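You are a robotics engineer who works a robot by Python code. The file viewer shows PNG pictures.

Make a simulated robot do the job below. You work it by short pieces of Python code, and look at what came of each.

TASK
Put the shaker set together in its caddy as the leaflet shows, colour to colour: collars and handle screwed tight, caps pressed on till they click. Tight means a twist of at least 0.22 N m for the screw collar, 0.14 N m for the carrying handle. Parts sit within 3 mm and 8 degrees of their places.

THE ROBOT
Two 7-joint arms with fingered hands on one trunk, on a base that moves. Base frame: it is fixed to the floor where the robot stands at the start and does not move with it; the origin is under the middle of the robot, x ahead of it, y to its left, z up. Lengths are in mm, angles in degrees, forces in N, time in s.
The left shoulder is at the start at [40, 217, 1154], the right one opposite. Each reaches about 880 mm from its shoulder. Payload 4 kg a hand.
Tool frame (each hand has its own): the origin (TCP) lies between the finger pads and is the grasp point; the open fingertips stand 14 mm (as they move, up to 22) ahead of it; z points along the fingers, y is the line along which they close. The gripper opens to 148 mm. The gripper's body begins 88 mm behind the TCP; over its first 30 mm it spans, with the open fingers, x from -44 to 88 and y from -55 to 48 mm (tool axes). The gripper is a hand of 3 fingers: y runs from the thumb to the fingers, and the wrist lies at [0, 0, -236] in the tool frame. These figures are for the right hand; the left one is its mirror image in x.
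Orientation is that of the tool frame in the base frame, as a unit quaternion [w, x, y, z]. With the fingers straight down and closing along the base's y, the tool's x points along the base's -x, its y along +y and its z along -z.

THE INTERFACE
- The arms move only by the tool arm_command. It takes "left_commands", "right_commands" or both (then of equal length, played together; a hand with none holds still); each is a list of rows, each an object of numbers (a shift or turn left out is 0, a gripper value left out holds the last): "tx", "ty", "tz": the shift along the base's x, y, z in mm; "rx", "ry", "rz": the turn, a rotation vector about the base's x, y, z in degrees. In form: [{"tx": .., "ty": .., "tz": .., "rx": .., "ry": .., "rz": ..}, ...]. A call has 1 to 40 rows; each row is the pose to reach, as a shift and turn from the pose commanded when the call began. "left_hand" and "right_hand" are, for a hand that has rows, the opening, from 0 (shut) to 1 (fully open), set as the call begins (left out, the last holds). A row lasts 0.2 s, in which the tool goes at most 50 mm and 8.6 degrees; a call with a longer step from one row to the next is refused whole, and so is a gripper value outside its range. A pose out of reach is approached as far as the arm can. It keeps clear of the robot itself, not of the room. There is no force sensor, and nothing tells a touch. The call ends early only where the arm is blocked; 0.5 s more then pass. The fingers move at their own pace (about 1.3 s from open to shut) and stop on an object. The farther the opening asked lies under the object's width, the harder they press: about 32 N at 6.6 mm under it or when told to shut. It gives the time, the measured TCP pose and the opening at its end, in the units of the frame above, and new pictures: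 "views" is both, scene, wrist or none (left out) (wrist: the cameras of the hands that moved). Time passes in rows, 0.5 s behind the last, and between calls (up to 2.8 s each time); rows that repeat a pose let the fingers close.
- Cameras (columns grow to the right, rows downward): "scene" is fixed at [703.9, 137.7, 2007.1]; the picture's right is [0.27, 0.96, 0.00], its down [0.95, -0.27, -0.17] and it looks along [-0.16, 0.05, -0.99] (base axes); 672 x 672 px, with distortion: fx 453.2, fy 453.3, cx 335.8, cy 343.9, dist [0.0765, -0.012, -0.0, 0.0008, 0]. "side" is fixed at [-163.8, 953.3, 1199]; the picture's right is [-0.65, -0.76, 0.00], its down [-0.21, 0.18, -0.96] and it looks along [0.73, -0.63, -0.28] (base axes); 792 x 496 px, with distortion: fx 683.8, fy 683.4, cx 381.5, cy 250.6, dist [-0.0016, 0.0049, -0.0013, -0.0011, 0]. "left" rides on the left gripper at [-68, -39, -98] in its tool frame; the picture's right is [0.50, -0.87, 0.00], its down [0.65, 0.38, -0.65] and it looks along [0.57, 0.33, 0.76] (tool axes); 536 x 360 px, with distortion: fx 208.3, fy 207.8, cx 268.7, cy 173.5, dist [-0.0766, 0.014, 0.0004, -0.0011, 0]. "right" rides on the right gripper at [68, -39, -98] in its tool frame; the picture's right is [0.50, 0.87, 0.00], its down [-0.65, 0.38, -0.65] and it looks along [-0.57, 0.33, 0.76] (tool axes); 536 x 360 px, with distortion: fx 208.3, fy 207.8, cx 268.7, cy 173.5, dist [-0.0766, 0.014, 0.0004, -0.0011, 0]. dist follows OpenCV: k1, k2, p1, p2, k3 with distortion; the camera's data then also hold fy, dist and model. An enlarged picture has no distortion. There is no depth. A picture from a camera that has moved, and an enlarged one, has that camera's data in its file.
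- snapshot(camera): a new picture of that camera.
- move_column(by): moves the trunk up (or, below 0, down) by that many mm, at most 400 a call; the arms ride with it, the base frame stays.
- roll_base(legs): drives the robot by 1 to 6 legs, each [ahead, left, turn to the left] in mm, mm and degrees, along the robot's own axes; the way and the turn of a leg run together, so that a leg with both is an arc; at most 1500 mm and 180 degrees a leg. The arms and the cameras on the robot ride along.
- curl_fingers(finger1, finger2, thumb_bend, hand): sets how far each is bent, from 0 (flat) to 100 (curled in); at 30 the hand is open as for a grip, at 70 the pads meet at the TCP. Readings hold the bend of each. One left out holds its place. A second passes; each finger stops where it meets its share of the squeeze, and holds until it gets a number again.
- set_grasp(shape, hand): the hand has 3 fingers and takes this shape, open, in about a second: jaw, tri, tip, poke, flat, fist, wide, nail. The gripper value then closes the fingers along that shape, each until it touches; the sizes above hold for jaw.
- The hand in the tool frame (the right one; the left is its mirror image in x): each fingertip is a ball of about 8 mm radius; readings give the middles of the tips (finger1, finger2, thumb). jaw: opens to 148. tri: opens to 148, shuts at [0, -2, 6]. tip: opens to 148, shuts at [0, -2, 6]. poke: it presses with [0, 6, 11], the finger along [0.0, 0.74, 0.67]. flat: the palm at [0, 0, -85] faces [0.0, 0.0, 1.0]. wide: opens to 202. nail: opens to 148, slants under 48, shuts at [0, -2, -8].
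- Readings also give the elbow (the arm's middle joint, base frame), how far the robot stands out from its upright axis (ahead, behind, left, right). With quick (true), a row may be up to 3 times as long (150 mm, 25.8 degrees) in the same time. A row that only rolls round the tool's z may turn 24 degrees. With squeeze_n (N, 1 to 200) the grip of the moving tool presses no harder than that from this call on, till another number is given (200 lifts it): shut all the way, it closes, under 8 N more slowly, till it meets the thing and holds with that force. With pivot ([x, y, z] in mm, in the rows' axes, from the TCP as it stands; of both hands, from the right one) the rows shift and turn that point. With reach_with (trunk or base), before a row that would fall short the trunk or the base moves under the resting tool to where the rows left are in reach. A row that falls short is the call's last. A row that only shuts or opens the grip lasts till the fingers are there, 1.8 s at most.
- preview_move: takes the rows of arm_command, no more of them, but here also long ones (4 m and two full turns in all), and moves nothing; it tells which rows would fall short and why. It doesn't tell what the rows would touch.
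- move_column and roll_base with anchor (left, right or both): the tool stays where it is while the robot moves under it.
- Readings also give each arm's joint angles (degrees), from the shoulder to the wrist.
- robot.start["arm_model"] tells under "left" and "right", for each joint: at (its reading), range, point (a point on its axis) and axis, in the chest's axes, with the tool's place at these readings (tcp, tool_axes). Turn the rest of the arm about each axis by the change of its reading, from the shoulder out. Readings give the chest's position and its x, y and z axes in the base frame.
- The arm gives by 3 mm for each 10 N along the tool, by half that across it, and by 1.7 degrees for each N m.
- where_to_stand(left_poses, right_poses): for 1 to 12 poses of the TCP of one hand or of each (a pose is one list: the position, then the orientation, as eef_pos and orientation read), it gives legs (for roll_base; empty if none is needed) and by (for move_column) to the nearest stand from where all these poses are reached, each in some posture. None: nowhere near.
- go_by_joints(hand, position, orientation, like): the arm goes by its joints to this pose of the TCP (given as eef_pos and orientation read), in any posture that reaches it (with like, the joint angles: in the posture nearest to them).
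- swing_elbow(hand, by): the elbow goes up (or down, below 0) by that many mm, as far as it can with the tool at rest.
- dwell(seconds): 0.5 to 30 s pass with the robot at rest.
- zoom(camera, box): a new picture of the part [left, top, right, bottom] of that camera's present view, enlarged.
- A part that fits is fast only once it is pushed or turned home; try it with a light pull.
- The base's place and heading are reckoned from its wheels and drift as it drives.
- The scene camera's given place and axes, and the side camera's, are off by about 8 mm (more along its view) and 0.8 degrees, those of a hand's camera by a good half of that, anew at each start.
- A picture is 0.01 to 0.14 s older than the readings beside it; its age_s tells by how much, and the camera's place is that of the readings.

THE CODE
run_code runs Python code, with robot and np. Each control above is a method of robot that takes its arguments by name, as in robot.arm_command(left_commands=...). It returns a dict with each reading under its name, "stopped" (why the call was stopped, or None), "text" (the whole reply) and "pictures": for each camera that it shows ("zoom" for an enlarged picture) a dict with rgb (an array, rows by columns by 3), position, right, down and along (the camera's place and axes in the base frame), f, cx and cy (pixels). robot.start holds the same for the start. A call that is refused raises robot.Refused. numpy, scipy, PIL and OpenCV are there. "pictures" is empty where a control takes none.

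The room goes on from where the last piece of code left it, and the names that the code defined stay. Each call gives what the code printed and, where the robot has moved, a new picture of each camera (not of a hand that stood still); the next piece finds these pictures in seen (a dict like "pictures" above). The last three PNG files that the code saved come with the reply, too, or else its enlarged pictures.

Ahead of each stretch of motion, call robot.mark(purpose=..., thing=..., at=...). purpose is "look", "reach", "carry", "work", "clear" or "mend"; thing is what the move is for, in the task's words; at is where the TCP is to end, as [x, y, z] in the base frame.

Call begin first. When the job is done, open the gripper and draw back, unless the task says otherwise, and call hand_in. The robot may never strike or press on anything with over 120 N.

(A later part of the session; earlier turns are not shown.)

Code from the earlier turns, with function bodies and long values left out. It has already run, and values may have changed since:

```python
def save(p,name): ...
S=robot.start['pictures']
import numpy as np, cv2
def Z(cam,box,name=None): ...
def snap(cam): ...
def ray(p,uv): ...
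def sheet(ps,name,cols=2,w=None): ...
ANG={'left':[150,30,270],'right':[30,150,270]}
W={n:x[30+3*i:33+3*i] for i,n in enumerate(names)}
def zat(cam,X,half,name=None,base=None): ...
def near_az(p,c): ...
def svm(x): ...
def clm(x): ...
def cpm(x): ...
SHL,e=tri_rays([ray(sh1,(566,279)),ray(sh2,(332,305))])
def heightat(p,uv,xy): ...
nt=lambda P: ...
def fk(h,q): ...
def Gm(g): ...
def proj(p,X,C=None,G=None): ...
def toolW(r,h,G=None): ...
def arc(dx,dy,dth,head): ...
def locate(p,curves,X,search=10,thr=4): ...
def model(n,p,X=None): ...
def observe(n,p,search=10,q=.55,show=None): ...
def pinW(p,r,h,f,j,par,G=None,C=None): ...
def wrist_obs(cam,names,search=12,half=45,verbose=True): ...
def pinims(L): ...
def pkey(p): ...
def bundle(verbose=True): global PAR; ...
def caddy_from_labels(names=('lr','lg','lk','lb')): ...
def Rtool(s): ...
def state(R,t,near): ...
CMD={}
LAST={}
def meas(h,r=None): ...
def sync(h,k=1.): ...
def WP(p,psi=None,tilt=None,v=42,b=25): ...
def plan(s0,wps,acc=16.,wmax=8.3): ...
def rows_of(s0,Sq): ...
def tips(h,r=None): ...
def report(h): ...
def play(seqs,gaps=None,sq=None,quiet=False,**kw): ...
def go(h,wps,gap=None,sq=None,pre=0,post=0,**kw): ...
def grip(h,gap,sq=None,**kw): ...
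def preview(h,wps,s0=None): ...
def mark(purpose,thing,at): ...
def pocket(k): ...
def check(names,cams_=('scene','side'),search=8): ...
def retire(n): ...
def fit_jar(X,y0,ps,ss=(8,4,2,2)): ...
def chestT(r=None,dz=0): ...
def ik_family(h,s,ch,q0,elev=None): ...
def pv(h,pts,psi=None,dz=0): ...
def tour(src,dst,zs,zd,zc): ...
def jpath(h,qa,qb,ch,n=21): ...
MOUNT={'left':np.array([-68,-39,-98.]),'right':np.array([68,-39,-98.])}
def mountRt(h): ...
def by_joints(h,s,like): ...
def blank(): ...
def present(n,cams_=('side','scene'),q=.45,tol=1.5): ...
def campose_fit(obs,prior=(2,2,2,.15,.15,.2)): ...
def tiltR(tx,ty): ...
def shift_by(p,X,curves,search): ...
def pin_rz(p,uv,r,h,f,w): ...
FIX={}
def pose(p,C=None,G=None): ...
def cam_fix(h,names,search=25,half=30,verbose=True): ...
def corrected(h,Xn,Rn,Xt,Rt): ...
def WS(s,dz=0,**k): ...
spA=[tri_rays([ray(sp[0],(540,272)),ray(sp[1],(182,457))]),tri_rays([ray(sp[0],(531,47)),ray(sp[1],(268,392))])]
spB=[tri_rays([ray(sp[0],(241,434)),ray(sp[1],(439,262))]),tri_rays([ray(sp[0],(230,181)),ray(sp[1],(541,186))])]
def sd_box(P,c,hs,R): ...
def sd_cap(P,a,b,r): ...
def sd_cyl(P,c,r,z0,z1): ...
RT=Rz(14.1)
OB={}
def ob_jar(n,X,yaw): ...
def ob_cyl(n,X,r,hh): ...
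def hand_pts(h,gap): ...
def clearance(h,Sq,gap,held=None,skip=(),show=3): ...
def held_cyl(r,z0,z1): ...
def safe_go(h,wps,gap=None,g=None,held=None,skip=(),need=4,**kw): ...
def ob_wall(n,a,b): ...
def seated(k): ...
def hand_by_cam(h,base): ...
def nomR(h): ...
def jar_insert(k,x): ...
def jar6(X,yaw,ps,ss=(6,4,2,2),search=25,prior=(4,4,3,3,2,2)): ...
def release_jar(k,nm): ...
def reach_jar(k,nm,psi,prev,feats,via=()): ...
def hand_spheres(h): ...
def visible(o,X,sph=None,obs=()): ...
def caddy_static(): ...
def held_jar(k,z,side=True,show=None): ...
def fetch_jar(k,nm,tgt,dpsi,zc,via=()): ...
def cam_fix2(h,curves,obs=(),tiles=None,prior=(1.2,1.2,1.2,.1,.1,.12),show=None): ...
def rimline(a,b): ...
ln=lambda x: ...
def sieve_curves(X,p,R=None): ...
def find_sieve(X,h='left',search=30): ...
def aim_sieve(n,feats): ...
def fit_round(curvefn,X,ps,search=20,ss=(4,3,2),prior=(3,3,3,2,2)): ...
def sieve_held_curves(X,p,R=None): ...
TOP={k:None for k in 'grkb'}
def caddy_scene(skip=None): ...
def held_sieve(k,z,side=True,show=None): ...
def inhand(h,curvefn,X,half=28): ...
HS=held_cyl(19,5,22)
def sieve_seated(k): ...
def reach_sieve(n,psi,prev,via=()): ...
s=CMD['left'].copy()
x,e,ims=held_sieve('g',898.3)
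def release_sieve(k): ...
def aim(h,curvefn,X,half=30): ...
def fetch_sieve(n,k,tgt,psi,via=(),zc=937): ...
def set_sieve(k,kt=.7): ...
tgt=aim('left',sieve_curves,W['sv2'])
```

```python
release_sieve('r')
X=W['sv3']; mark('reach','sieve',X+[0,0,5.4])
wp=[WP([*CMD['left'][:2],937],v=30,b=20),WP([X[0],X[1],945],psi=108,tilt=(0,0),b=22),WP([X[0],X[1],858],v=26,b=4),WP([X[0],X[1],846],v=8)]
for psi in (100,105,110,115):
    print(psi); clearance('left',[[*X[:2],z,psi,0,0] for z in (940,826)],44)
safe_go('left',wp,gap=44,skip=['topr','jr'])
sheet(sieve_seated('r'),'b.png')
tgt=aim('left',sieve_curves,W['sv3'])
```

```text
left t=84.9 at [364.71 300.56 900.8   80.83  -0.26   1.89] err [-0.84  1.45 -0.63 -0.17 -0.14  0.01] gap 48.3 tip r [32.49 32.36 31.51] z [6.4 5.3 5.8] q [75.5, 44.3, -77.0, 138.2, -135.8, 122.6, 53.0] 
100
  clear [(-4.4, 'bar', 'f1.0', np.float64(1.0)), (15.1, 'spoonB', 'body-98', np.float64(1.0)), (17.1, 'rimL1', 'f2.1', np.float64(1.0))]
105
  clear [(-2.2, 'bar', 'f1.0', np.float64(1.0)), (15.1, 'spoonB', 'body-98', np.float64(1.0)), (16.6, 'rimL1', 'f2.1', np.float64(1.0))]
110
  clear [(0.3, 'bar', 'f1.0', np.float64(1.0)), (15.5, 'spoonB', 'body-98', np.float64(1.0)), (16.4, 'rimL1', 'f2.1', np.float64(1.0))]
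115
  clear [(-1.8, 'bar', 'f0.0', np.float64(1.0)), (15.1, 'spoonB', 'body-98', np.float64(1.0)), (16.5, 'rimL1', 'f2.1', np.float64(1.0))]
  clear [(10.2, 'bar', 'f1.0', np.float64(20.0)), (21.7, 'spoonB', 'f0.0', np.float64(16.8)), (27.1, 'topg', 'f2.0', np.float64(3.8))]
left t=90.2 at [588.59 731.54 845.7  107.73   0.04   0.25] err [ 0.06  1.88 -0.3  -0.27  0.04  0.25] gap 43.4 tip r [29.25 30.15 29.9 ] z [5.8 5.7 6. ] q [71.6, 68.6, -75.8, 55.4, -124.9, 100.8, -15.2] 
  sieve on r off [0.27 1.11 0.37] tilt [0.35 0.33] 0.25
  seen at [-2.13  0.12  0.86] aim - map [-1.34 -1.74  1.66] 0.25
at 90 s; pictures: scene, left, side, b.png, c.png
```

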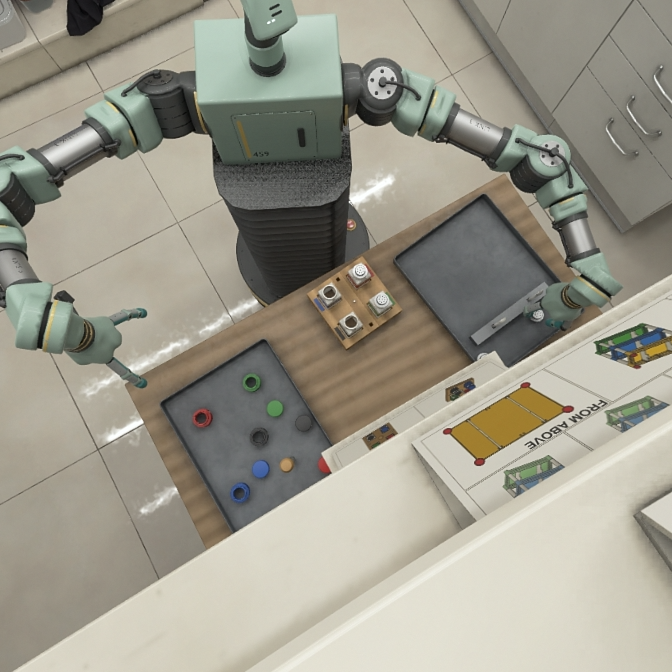

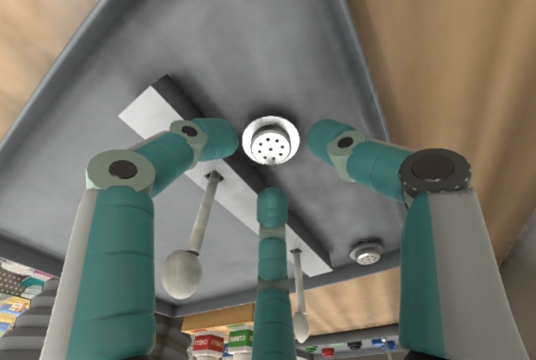

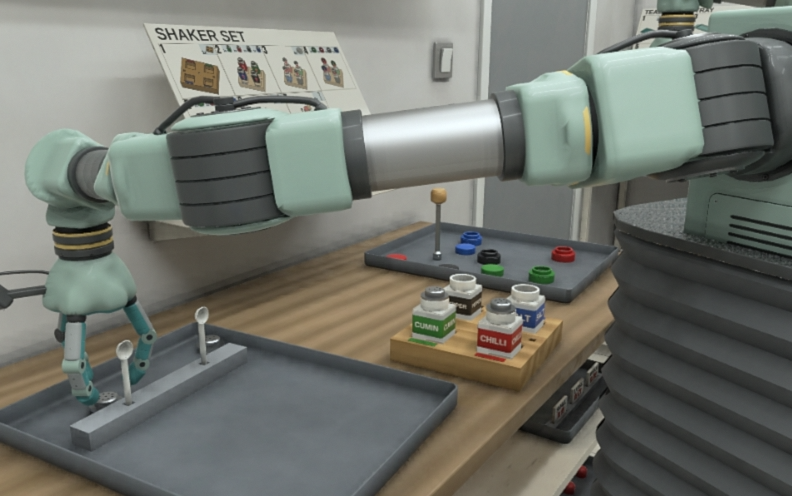

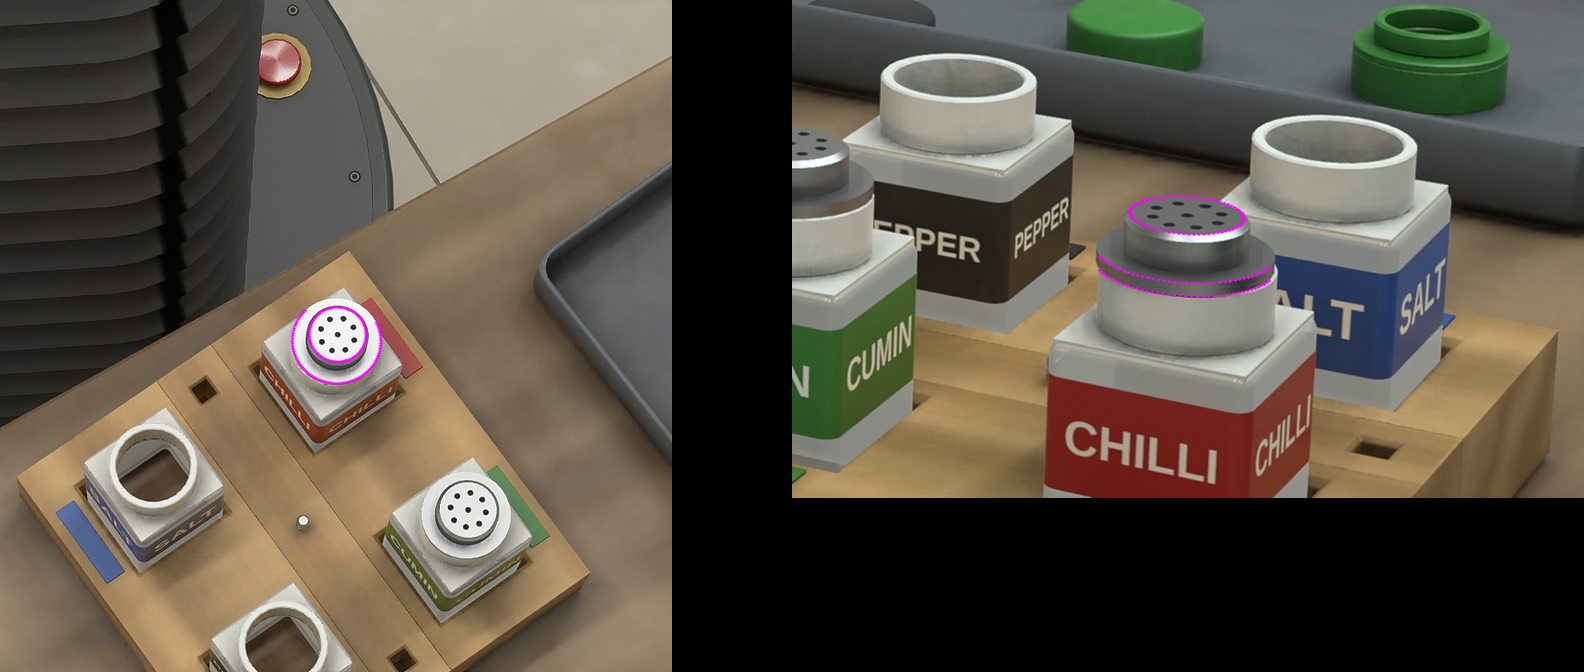

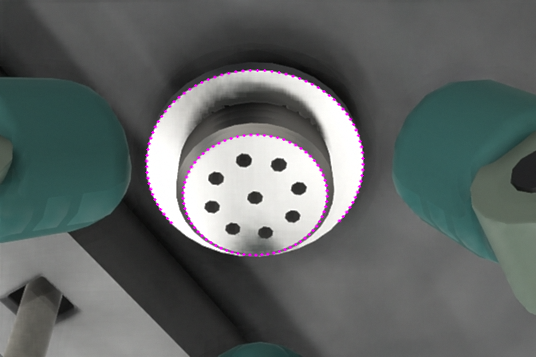

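```python
base,e=cam_fix('left',['sv3','sv4'],verbose=False)
spw3=zat('left',spB[1][0]-[0,0,35],50,base=base); spw4=zat('left',spA[1][0]-[0,0,35],50,base=base); sheet([spw3,spw4],'b.png')
def held_sieve(k,z,side=True,show=None):
    Xs=np.r_[W['j'+k][:2],z]; cur,obs=caddy_scene(); obs.append(lambda P:np.minimum(sd_cyl(P,Xs,21,z-12,z-7),sd_cyl(P,Xs,16,z-17,z+1)))
    base,e=cam_fix2('left',cur,obs,show=show); HC[0]=hand_by_cam('left',base)-CMD['left']
    ps=[zat('left',Xs-[0,0,8],32,base=base)]+([zat('side',Xs-[0,0,10],25)] if side else [])
    x,e,ims=fit_round(sieve_held_curves,Xs,ps); print('  held sieve',x,'off',x[:2]-Xs[:2],round(e,2),'hand-cmd',HC[0]); return x,e,ims
HC=[None]
def set_sieve(k,kt=.7):
    x,e,ims=held_sieve(k,909.2); J=W['j'+k]; sheet(ims,'a.png'); assert e<.45 and np.hypot(*(x[:2]-J[:2]))<4 and np.abs(x[3:]).max()<9
    X=x[:3]-(HC[0][:3]-[-.2,-.7,0])*.7
    s=corrected('left',X,tiltR(x[3]*kt,x[4]*kt),J+[0,0,11.6],np.eye(3)); s[3]=CMD['left'][3]; print('  to',s)
    go('left',[WS(s,7,v=4,b=1.5),WS(s,-1.0,v=4)])
    x,e,ims2=held_sieve(k,J[2]+11.6); sheet(ims+ims2,'a.png')
    assert abs(x[2]-J[2]-11.6)<1.3 and np.hypot(*(x[:2]-J[:2]))<2,'not seated'
def carry_sieve(n,k,psi,pre,zc=937,skip=('rimL0','bar'),need=4):
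    inh,ims=inhand('left',sieve_held_curves,W[n]); retire(n)
    J=W['j'+k]; T=np.r_[J[:2],909.5]-Rtool([0,0,0,psi,*CMD['left'][4:]])@(inh*[.7,.7,0]+[0,0,5.8])
    mark('carry','sieve',T-[0,0,11])
    safe_go('left',[*pre,WP([T[0],T[1],zc],psi=psi,b=15,v=38),WP(T+[0,0,8],v=14,b=3),WP(T,v=5)],g=24,held=HS,skip=skip,need=need)
t=W['sv3']+[.2,-.3,5.9]
safe_go('left',[WP(t+[0,0,12],psi=110.5,v=8,b=2),WP(t,v=7)],gap=38,need=1)
grip('left',0,sq=8); assert 19<LAST['r']['left_finger_gap']<28
carry_sieve('sv3','k',81,[WP([t[0],t[1],948],psi=110.5,b=14,v=30)],zc=942)
set_sieve('k')
```

```text
fix ['sv3', 'sv4'] [ 2.   -0.02 -0.59  0.03 -0.    0.14] 0.2
  clear [(2.1, 'bar', 'f0.0', np.float64(3.0)), (16.1, 'spoonB', 'body-98', np.float64(3.0)), (18.9, 'rimL1', 'f2.1', np.float64(3.0))]
left t=91.4 at [589.09 728.74 827.   110.59  -0.22   0.29] err [ 0.36 -0.62  0.5   0.09 -0.22  0.29] gap 37.4 tip r [27.63 26.68 27.21] z [5.1 5.6 6.4] q [68.9, 67.6, -74.9, 54.2, -123.6, 98.2, -11.8] 
left t=92.6 at [589.19 728.84 827.5  110.59  -0.22   0.29] err [ 0.46 -0.52  1.    0.09 -0.22  0.29] gap 21.5 tip r [21.54 20.14 17.  ] z [6.  6.4 5.3] q [69.0, 67.5, -74.9, 54.0, -123.6, 98.3, -12.0] 
  in hand [-0.44  1.29  6.01] [ 0.4  -0.64] 0.22
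  clear [(6.5, 'jk', 'held', np.float64(23.0)), (16.1, 'spoonB', 'body-98', np.float64(0.0)), (20.9, 'spoonA', 'held', np.float64(9.2))]
left t=97.7 at [485.89 237.81 916.2   80.99  -0.09  -0.07] err [ 0.3  -1.51  0.9  -0.01 -0.09 -0.07] gap 21.2 tip r [21.14 20.33 17.  ] z [5.8 5.1 5.3] q [80.3, 33.9, -77.5, 110.3, -138.2, 123.1, 35.3] 
  fix2 [-0.78 -0.36 -0.38  0.03 -0.15  0.17] n 748 med 0.24
  held sieve [483.95 237.81 909.87   0.19  -2.54] off [-0.79 -1.96] 0.26 hand-cmd [ 0.01 -2.35  0.17 -0.05 -0.13 -0.12]
  to [486.7  240.14 903.98  81.    -0.13   1.78]
left t=98.8 at [486.79 237.91 905.7   80.9   -0.18   1.8 ] err [ 0.09 -2.22  2.72 -0.1  -0.05  0.03] gap 21.2 tip r [21.14 20.33 17.  ] z [5.8 5.1 5.3] q [78.9, 33.8, -77.6, 108.6, -137.4, 122.1, 34.3] 
  fix2 [-0.69 -0.45  1.29  0.08 -0.12  0.24] n 651 med 0.24
  held sieve [483.62 238.78 899.8   -0.    -0.96] off [-1.12 -0.99] 0.26 hand-cmd [-1.21 -2.13  2.54 -0.05 -0.11 -0.13]
Traceback (most recent call last):
  File "code54", line 26, in <module>
    set_sieve('k')
    ~~~~~~~~~^^^^^
  File "code54", line 16, in set_sieve
    assert abs(x[2]-J[2]-11.6)<1.3 and np.hypot(*(x[:2]-J[:2]))<2,'not seated'
           ^^^^^^^^^^^^^^^^^^^^^^^^^^^^^^^^^^^^^^^^^^^^^^^^^^^^^^
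AssertionError: not seated
at 99 s; pictures: scene, left, side, b.png, a.png
```

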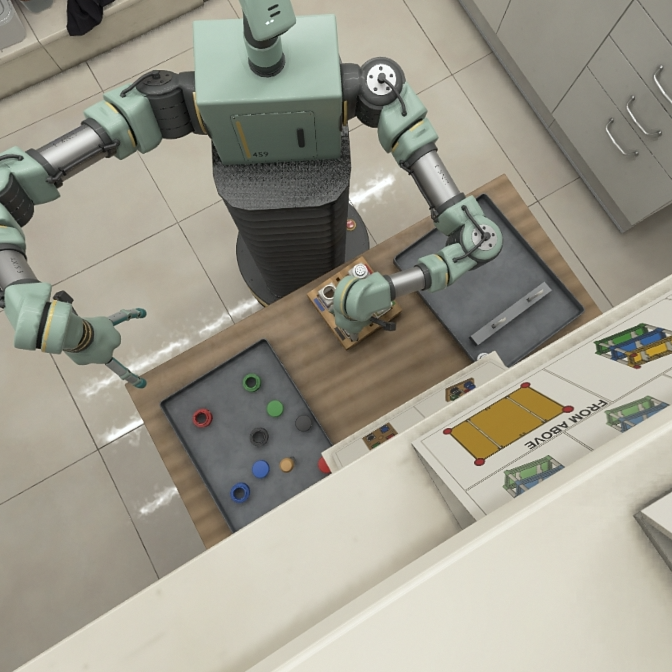

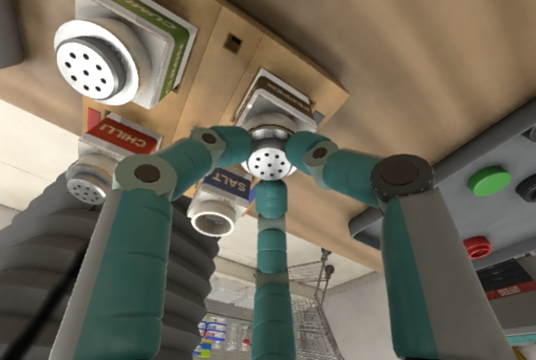

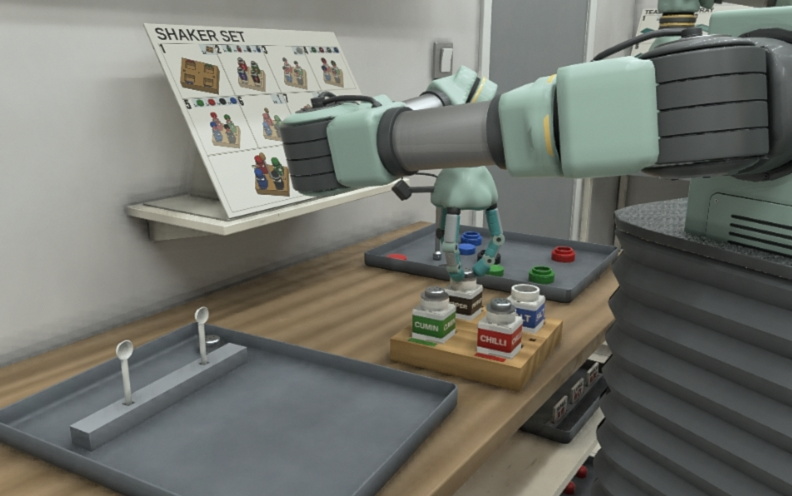

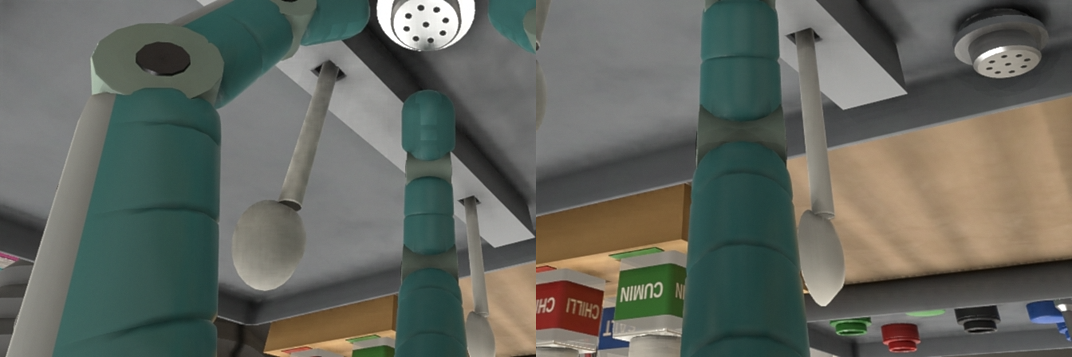

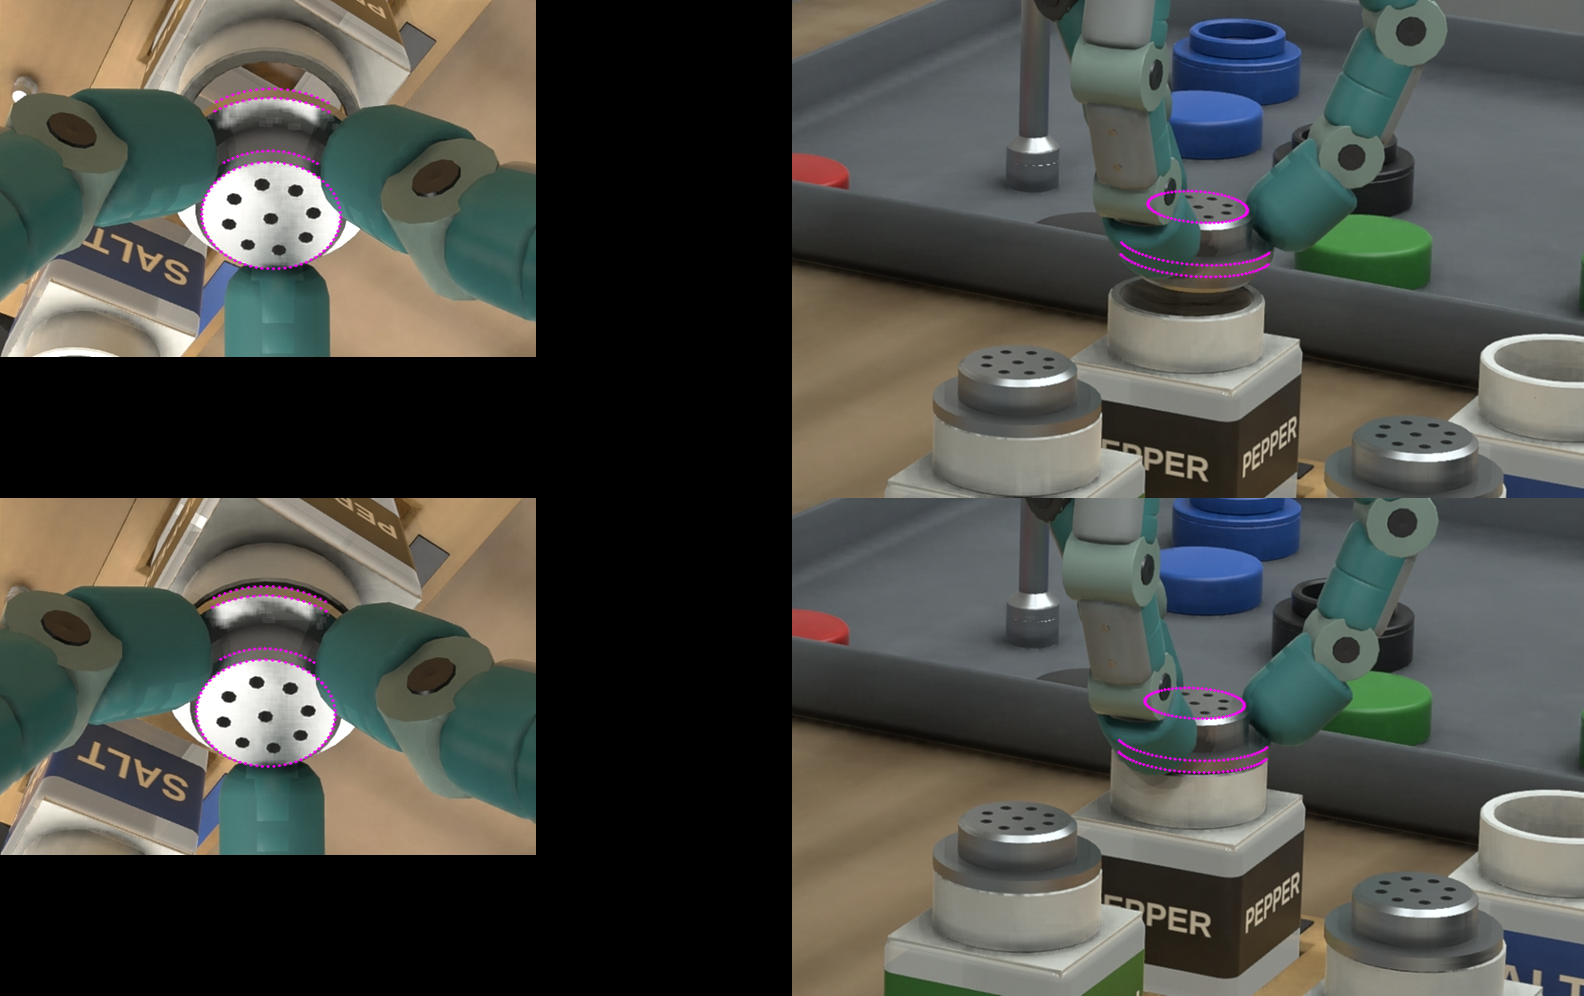

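```python
s=CMD['left'].copy(); s[0]+=1.0; s[1]+=1.0
go('left',[WS(s,v=4)])
x,e,ims=held_sieve('k',898.5); sheet(ims,'a.png')
def hand_pts(h,gap):
    rt=gap/2+8; k=[8,20,28.5,38.5,82]; P=[];Rr=[];N=[]
    for f,a in enumerate(np.radians(ANG[h])):
        e=np.array([np.cos(a),np.sin(a),0]); z=np.array([0,0,1.])
        d=np.interp(rt,k,[27,37.5,44.5,52.5,78.6] if f<2 else [20,30,37,46,78.6]); m=np.interp(rt,k,[43,50,54.7,60,66.8])
        ch=[rt*e+6*z,d*e-9*z,m*e-42*z,35*e-88*z]
        for i in range(3):
            for s in np.linspace(0,1,5)[:-1]: P.append(ch[i]+(ch[i+1]-ch[i])*s); Rr.append(9.5 if i==0 else 10.5); N.append('f%d.%d'%(f,i))
    for zz,r in [(-94,47),(-112,47),(-130,PALM[0]),(-142,33),(-150,33),(-158,33),(-170,33),(-190,38),(-215,55),(-236,62),(-260,55)]:
        for a in np.radians(np.arange(0,360,10)): P.append([(r-6)*np.cos(a),(r-6)*np.sin(a),zz]); Rr.append(6); N.append('body%d'%zz)
    c=MOUNT[h]*[1.08,1.08,1.06]
    for s in np.linspace(0,1,5): P.append(c*(1-s)+s*np.array([c[0]*.4,c[1]*.4,-150])); Rr.append(19 if s==0 else 11); N.append('cam')
    return np.array(P),np.array(Rr),N
PALM=[46]
eT=RT@[0,1,0]; eN=RT@[1,0,0]
def lean(d,deg):   # tilt vector that leans the hand's body toward direction d
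    d=np.array(d,float)/np.linalg.norm(d[:2]); return np.array([-d[1],d[0]])*deg
X=W['sv4']; print(nt(X),nt(SHL))
for deg in (0,3,4,5,6,7):
    for dd in (eT,eT*.85-eN*.5):
        tl_=lean(dd,deg); R=Rtool([0,0,0,81,*tl_]); print(deg,dd.round(1),end=''); clearance('left',[np.r_[X-R@[0,0,5.7],81,tl_]],38,show=4)
```

```text
left t=99.2 at [486.99 238.41 905.6   80.9   -0.11   1.72] err [-0.71 -2.72  2.62 -0.1   0.02 -0.06] gap 21.2 tip r [21.14 20.87 17.  ] z [5.8 5.9 5.3] q [78.9, 33.9, -77.7, 108.5, -137.4, 122.0, 34.1] 
  fix2 [-0.57 -1.26 -0.01  0.08 -0.13  0.27] n 653 med 0.24
  held sieve [484.19 238.32 898.52   0.63  -0.03] off [-0.55 -1.44] 0.27 hand-cmd [-1.83 -3.52  1.05 -0.07 -0.11 -0.12]
[784.5  375.63 820.6 ] [768.91 348.57 978.39]
0 [-0.2  1.   0. ]  clear [(-5.8, 'shelf', 'body-142', np.float64(0.0)), (-1.2, 'rimL0', 'f1.0', np.float64(0.0)), (0.0, 'leaflet', 'body-215', np.float64(0.0)), (13.3, 'rimL1', 'f2.1', np.float64(0.0))]
0 [-0.7  0.7  0. ]  clear [(-5.8, 'shelf', 'body-142', np.float64(0.0)), (-1.2, 'rimL0', 'f1.0', np.float64(0.0)), (0.0, 'leaflet', 'body-215', np.float64(0.0)), (13.3, 'rimL1', 'f2.1', np.float64(0.0))]
3 [-0.2  1.   0. ]  clear [(-0.3, 'rimL0', 'f1.0', np.float64(0.0)), (1.1, 'shelf', 'body-130', np.float64(0.0)), (10.1, 'leaflet', 'body-215', np.float64(0.0)), (13.6, 'rimL1', 'f2.1', np.float64(0.0))]
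3 [-0.7  0.7  0. ]  clear [(-0.8, 'rimL0', 'f1.0', np.float64(0.0)), (0.9, 'shelf', 'body-142', np.float64(0.0)), (11.8, 'leaflet', 'body-215', np.float64(0.0)), (14.3, 'rimL1', 'f2.1', np.float64(0.0))]
4 [-0.2  1.   0. ]  clear [(0.0, 'rimL0', 'f1.0', np.float64(0.0)), (0.5, 'shelf', 'body-130', np.float64(0.0)), (13.3, 'leaflet', 'body-215', np.float64(0.0)), (13.7, 'rimL1', 'f2.1', np.float64(0.0))]
4 [-0.7  0.7  0. ]  clear [(-0.6, 'rimL0', 'f1.0', np.float64(0.0)), (0.5, 'shelf', 'body-130', np.float64(0.0)), (14.5, 'leaflet', 'body-130', np.float64(0.0)), (14.7, 'rimL1', 'f2.1', np.float64(0.0))]
5 [-0.2  1.   0. ]  clear [(0.0, 'shelf', 'body-130', np.float64(0.0)), (0.3, 'rimL0', 'f1.0', np.float64(0.0)), (13.7, 'rimL1', 'f2.1', np.float64(0.0)), (15.7, 'leaflet', 'body-130', np.float64(0.0))]
5 [-0.7  0.7  0. ]  clear [(-0.5, 'rimL0', 'f1.0', np.float64(0.0)), (0.1, 'shelf', 'body-130', np.float64(0.0)), (15.0, 'rimL1', 'f2.1', np.float64(0.0)), (16.3, 'leaflet', 'body-130', np.float64(0.0))]
6 [-0.2  1.   0. ]  clear [(-0.2, 'shelf', 'body-130', np.float64(0.0)), (0.6, 'rimL0', 'f1.0', np.float64(0.0)), (13.8, 'rimL1', 'f2.1', np.float64(0.0)), (17.5, 'leaflet', 'body-130', np.float64(0.0))]
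6 [-0.7  0.7  0. ]  clear [(-0.4, 'rimL0', 'f1.0', np.float64(0.0)), (-0.2, 'shelf', 'body-130', np.float64(0.0)), (15.4, 'rimL1', 'f2.1', np.float64(0.0)), (18.0, 'leaflet', 'body-130', np.float64(0.0))]
7 [-0.2  1.   0. ]  clear [(0.5, 'shelf', 'body-130', np.float64(0.0)), (0.8, 'rimL0', 'f1.0', np.float64(0.0)), (13.9, 'rimL1', 'f2.1', np.float64(0.0)), (18.3, 'bar', 'f1.0', np.float64(0.0))]
7 [-0.7  0.7  0. ]  clear [(-0.2, 'rimL0', 'f1.0', np.float64(0.0)), (-0.1, 'shelf', 'body-130', np.float64(0.0)), (15.8, 'rimL1', 'f2.1', np.float64(0.0)), (18.1, 'bar', 'f1.0', np.float64(0.0))]
at 99 s; pictures: scene, side, a.png
```

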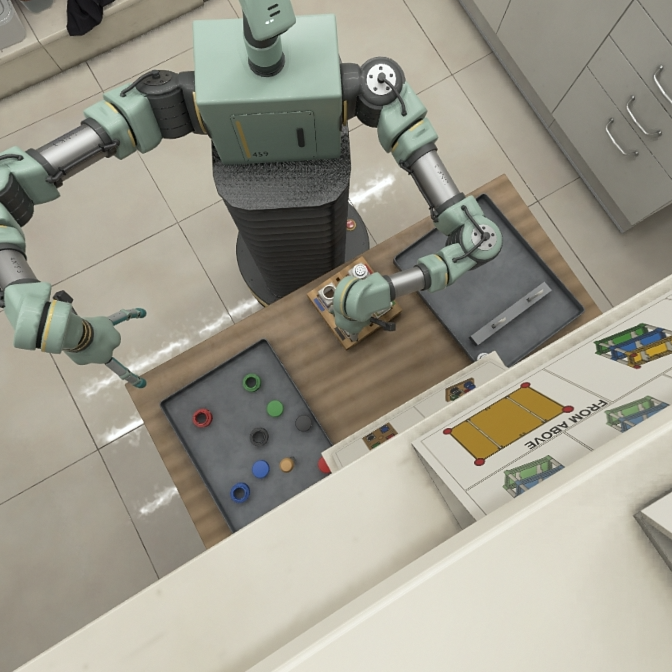

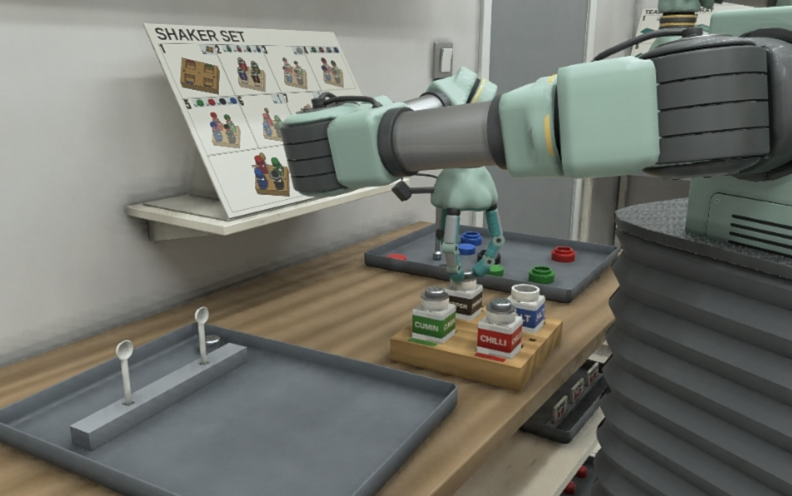

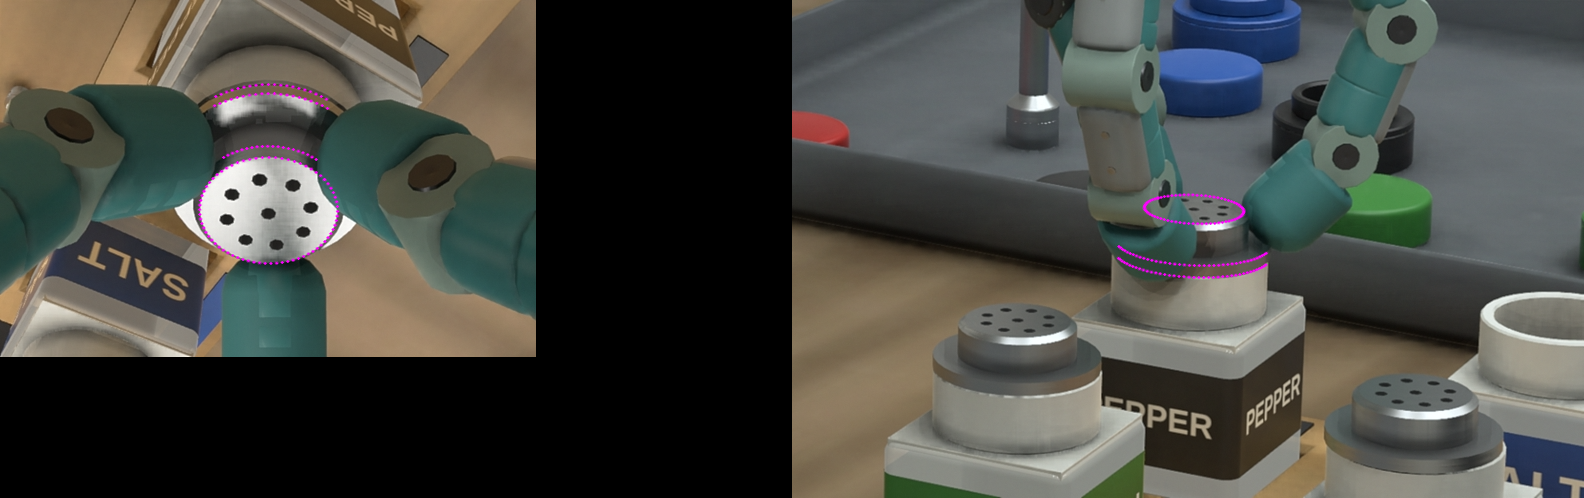

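```python
o,d=ray(S['side'],(145,23)); lc=np.array([674.98,511.97,984.1]); top=o+d*((lc-o)@eT)/(d@eT); print('leaflet top',nt(top),nt(lc),np.degrees(np.arctan2((top-lc)@eN,(top-lc)[2])))
PALM[0]=48
X=W['sv4']; tl4=lean(eT,4); G4=X-Rtool([0,0,0,78,*tl4])@[0,0,5.2]; print(G4)
wp=[WP([*CMD['left'][:2],935],v=30,b=20),WP([560,590,938],psi=78,b=50),WP(G4+eT*48+[0,0,100],tilt=tl4,b=25,v=32),WP(G4+eT*22+[0,0,35],v=24,b=5),WP(G4+eT*19+[0,0,20],v=8)]
clearance('left',np.vstack([CMD['left'],plan(CMD['left'],wp)]),44,skip=['jk'],show=5)
wp2=[WP(G4+eT*17,v=8,b=2),WP(G4+eT*1.5,v=6)]
ob_cyl('dome',X,13.4,8); ob_cyl('flange',X-[0,0,8.4],19,3)
s0=np.r_[G4+eT*19+[0,0,20],78,tl4]; clearance('left',np.vstack([s0,plan(s0,wp2)]),39,show=5); OB.pop('dome'); OB.pop('flange')
print(pv('left',[np.r_[w['p'],78,tl4] for w in wp+wp2]))
release_sieve('k')
mark('reach','sieve',G4); safe_go('left',wp,gap=41,g=44,skip=['jk','topk'],need=3)
sheet(sieve_seated('k'),'b.png')
a=Z('side',[110,150,290,380],'a.png')
tgt=aim('left',sieve_curves,W['sv4'])
```

```text
leaflet top [ 928.08  328.87 1245.57] [780.52 329.39 984.1 ] 29.438584134713462
[667.33 558.12 825.79]
  clear [(7.8, 'shelf', 'body-130', np.float64(19.0)), (14.8, 'bar', 'f1.0', np.float64(19.0)), (15.7, 'spoonA', 'f0.0', np.float64(11.8)), (20.1, 'rimL1', 'f2.0', np.float64(19.0)), (22.7, 'rimL0', 'f2.0', np.float64(19.0))]
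  clear [(-0.1, 'dome', 'f1.0', np.float64(3.2)), (0.1, 'flange', 'f1.0', np.float64(4.0)), (0.9, 'shelf', 'body-130', np.float64(5.5)), (1.1, 'rimL0', 'f2.0', np.float64(6.0)), (5.7, 'bar', 'f1.0', np.float64(3.0))]
every row is in reach
left t=100.9 at [485.78 241.81 902.7   80.99  -0.04   1.63] err [-1.91  0.67 -0.28 -0.01  0.1  -0.15] gap 48.0 tip r [32.65 32.11 32.2 ] z [4.5 6.  5.5] q [78.7, 34.3, -77.7, 108.6, -137.5, 121.8, 34.1] 
  clear [(7.8, 'shelf', 'body-130', np.float64(19.0)), (14.8, 'bar', 'f1.0', np.float64(19.0)), (15.7, 'spoonA', 'f0.0', np.float64(11.8))]
left t=105.8 at [663.98 576.13 845.6   78.05  -4.02  -1.05] err [ 1.28 -0.42 -0.19  0.05 -0.14 -0.07] gap 41.1 tip r [28.49 28.09 29.02] z [6.5 5.6 6.4] q [76.8, 53.6, -79.6, 54.6, -123.4, 100.1, -30.5] 
  sieve on k off [ 0.06 -0.95  0.26] tilt [0.39 0.4 ] 0.25
  seen at [-1.78  0.5  -0.43] aim - map [-1.99  0.1   1.25] 0.22
at 106 s; pictures: scene, left, side, b.png, a.png, c.png
```

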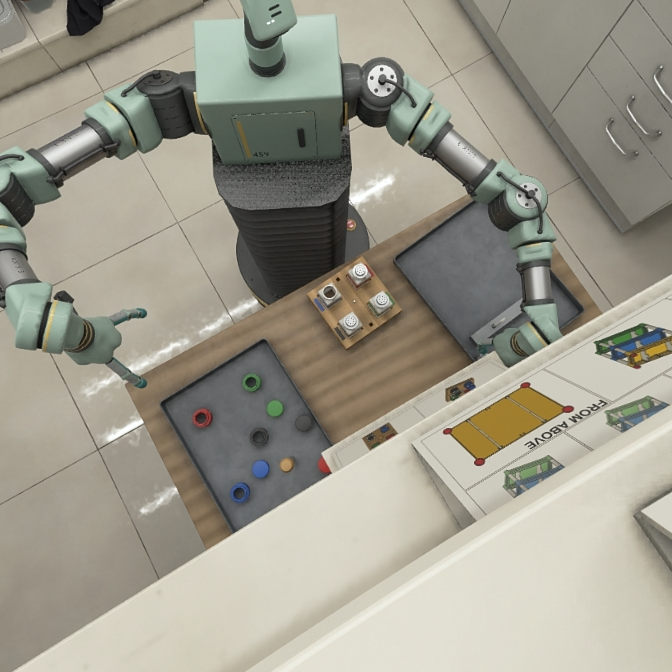

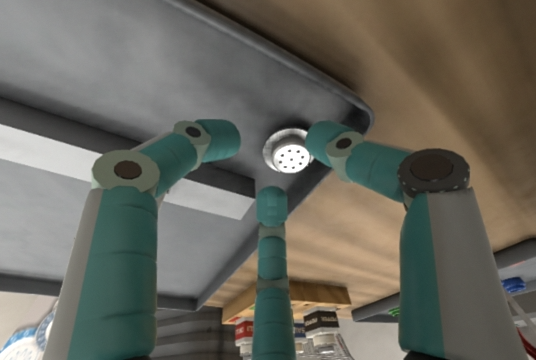

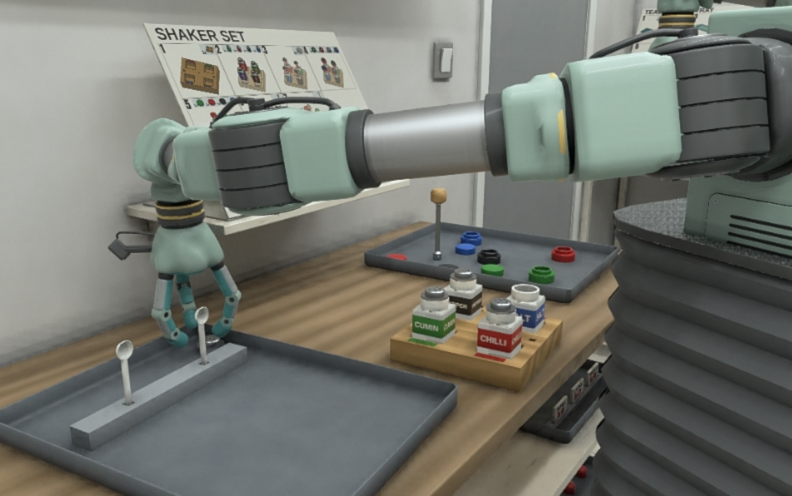

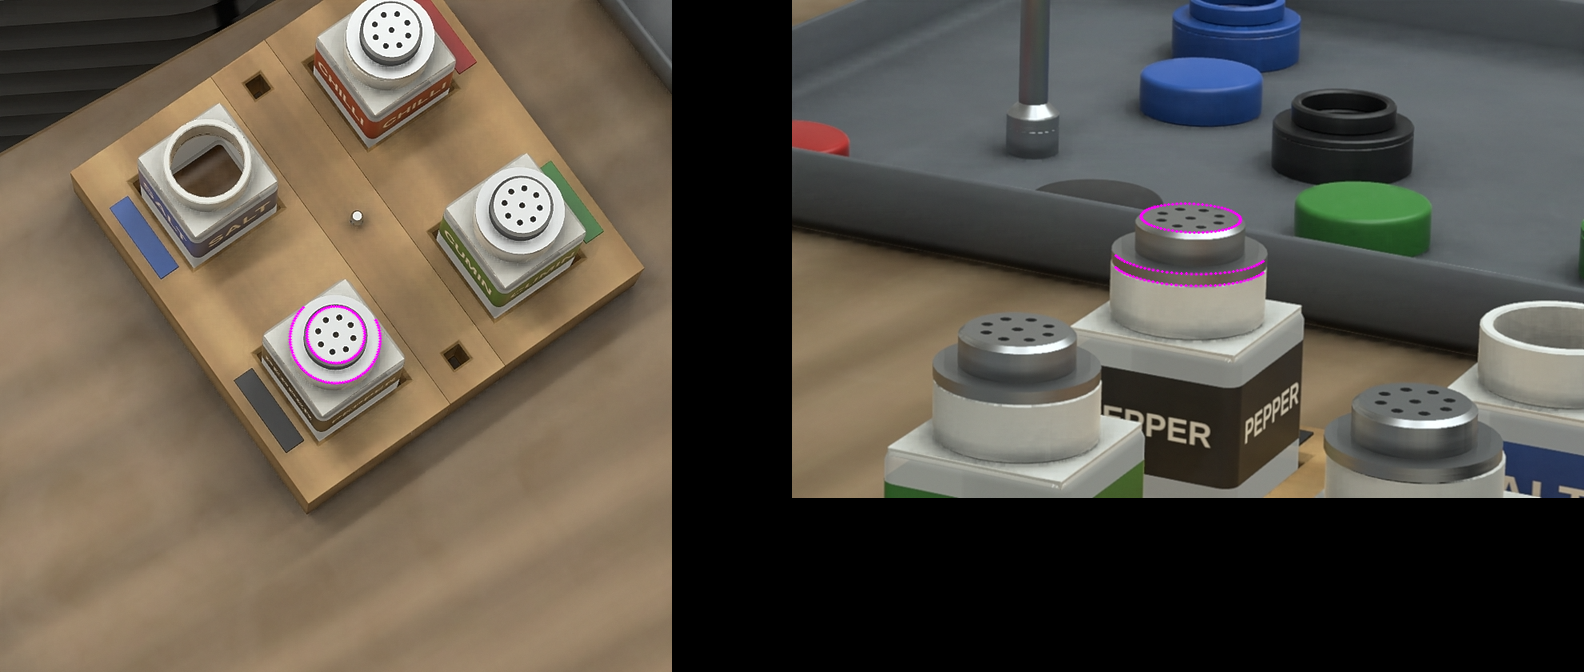

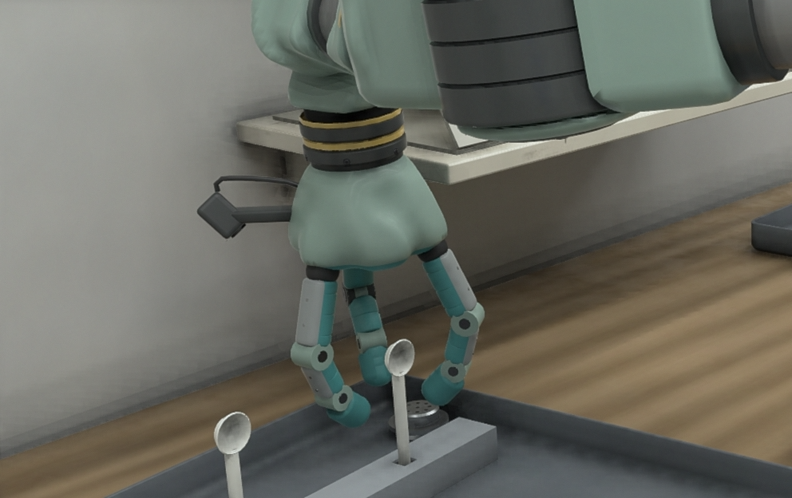

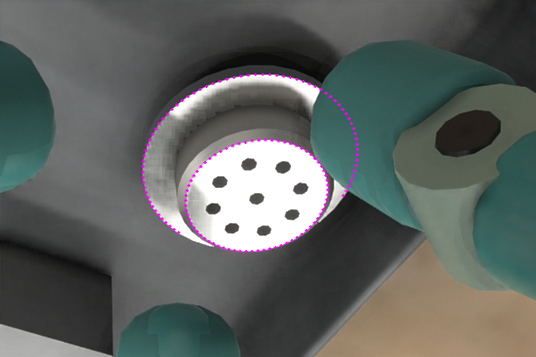

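```python
G=G4+(tgt-W['sv4'])*[1.15,1,.6]; print(G)
go('left',[WP(G+eT*17,v=8,b=2),WP(G+eT*1.5,v=5)],gap=41)
a0=Z('side',[130,190,290,370]); b0=zat('left',W['sv4'],35)
m=meas('left'); assert np.abs(m-CMD['left'])[:3].max()<3
grip('left',0,sq=8)
a1=zat('side',W['sv4'],25); b1=zat('left',W['sv4'],35); sheet([a0,b0,a1,b1],'a.png')
```

```text
[665.72 558.19 826.16]
left t=107.3 at [665.69 560.73 825.6   78.12  -4.    -0.89] err [ 0.34  1.09 -0.56  0.12 -0.13  0.08] gap 41.1 tip r [28.49 28.09 29.02] z [6.5 5.6 6.4] q [74.6, 51.9, -79.0, 54.6, -123.2, 97.8, -27.9] 
left t=108.5 at [666.4  559.93 826.6   78.12  -4.    -0.89] err [ 1.04  0.29  0.44  0.12 -0.13  0.08] gap 25.6 tip r [18.48 20.89 20.3 ] z [5.4 6.9 4.9] q [74.7, 51.9, -79.1, 54.6, -123.2, 97.8, -28.0]
at 108 s; pictures: scene, left, side, a.png
```

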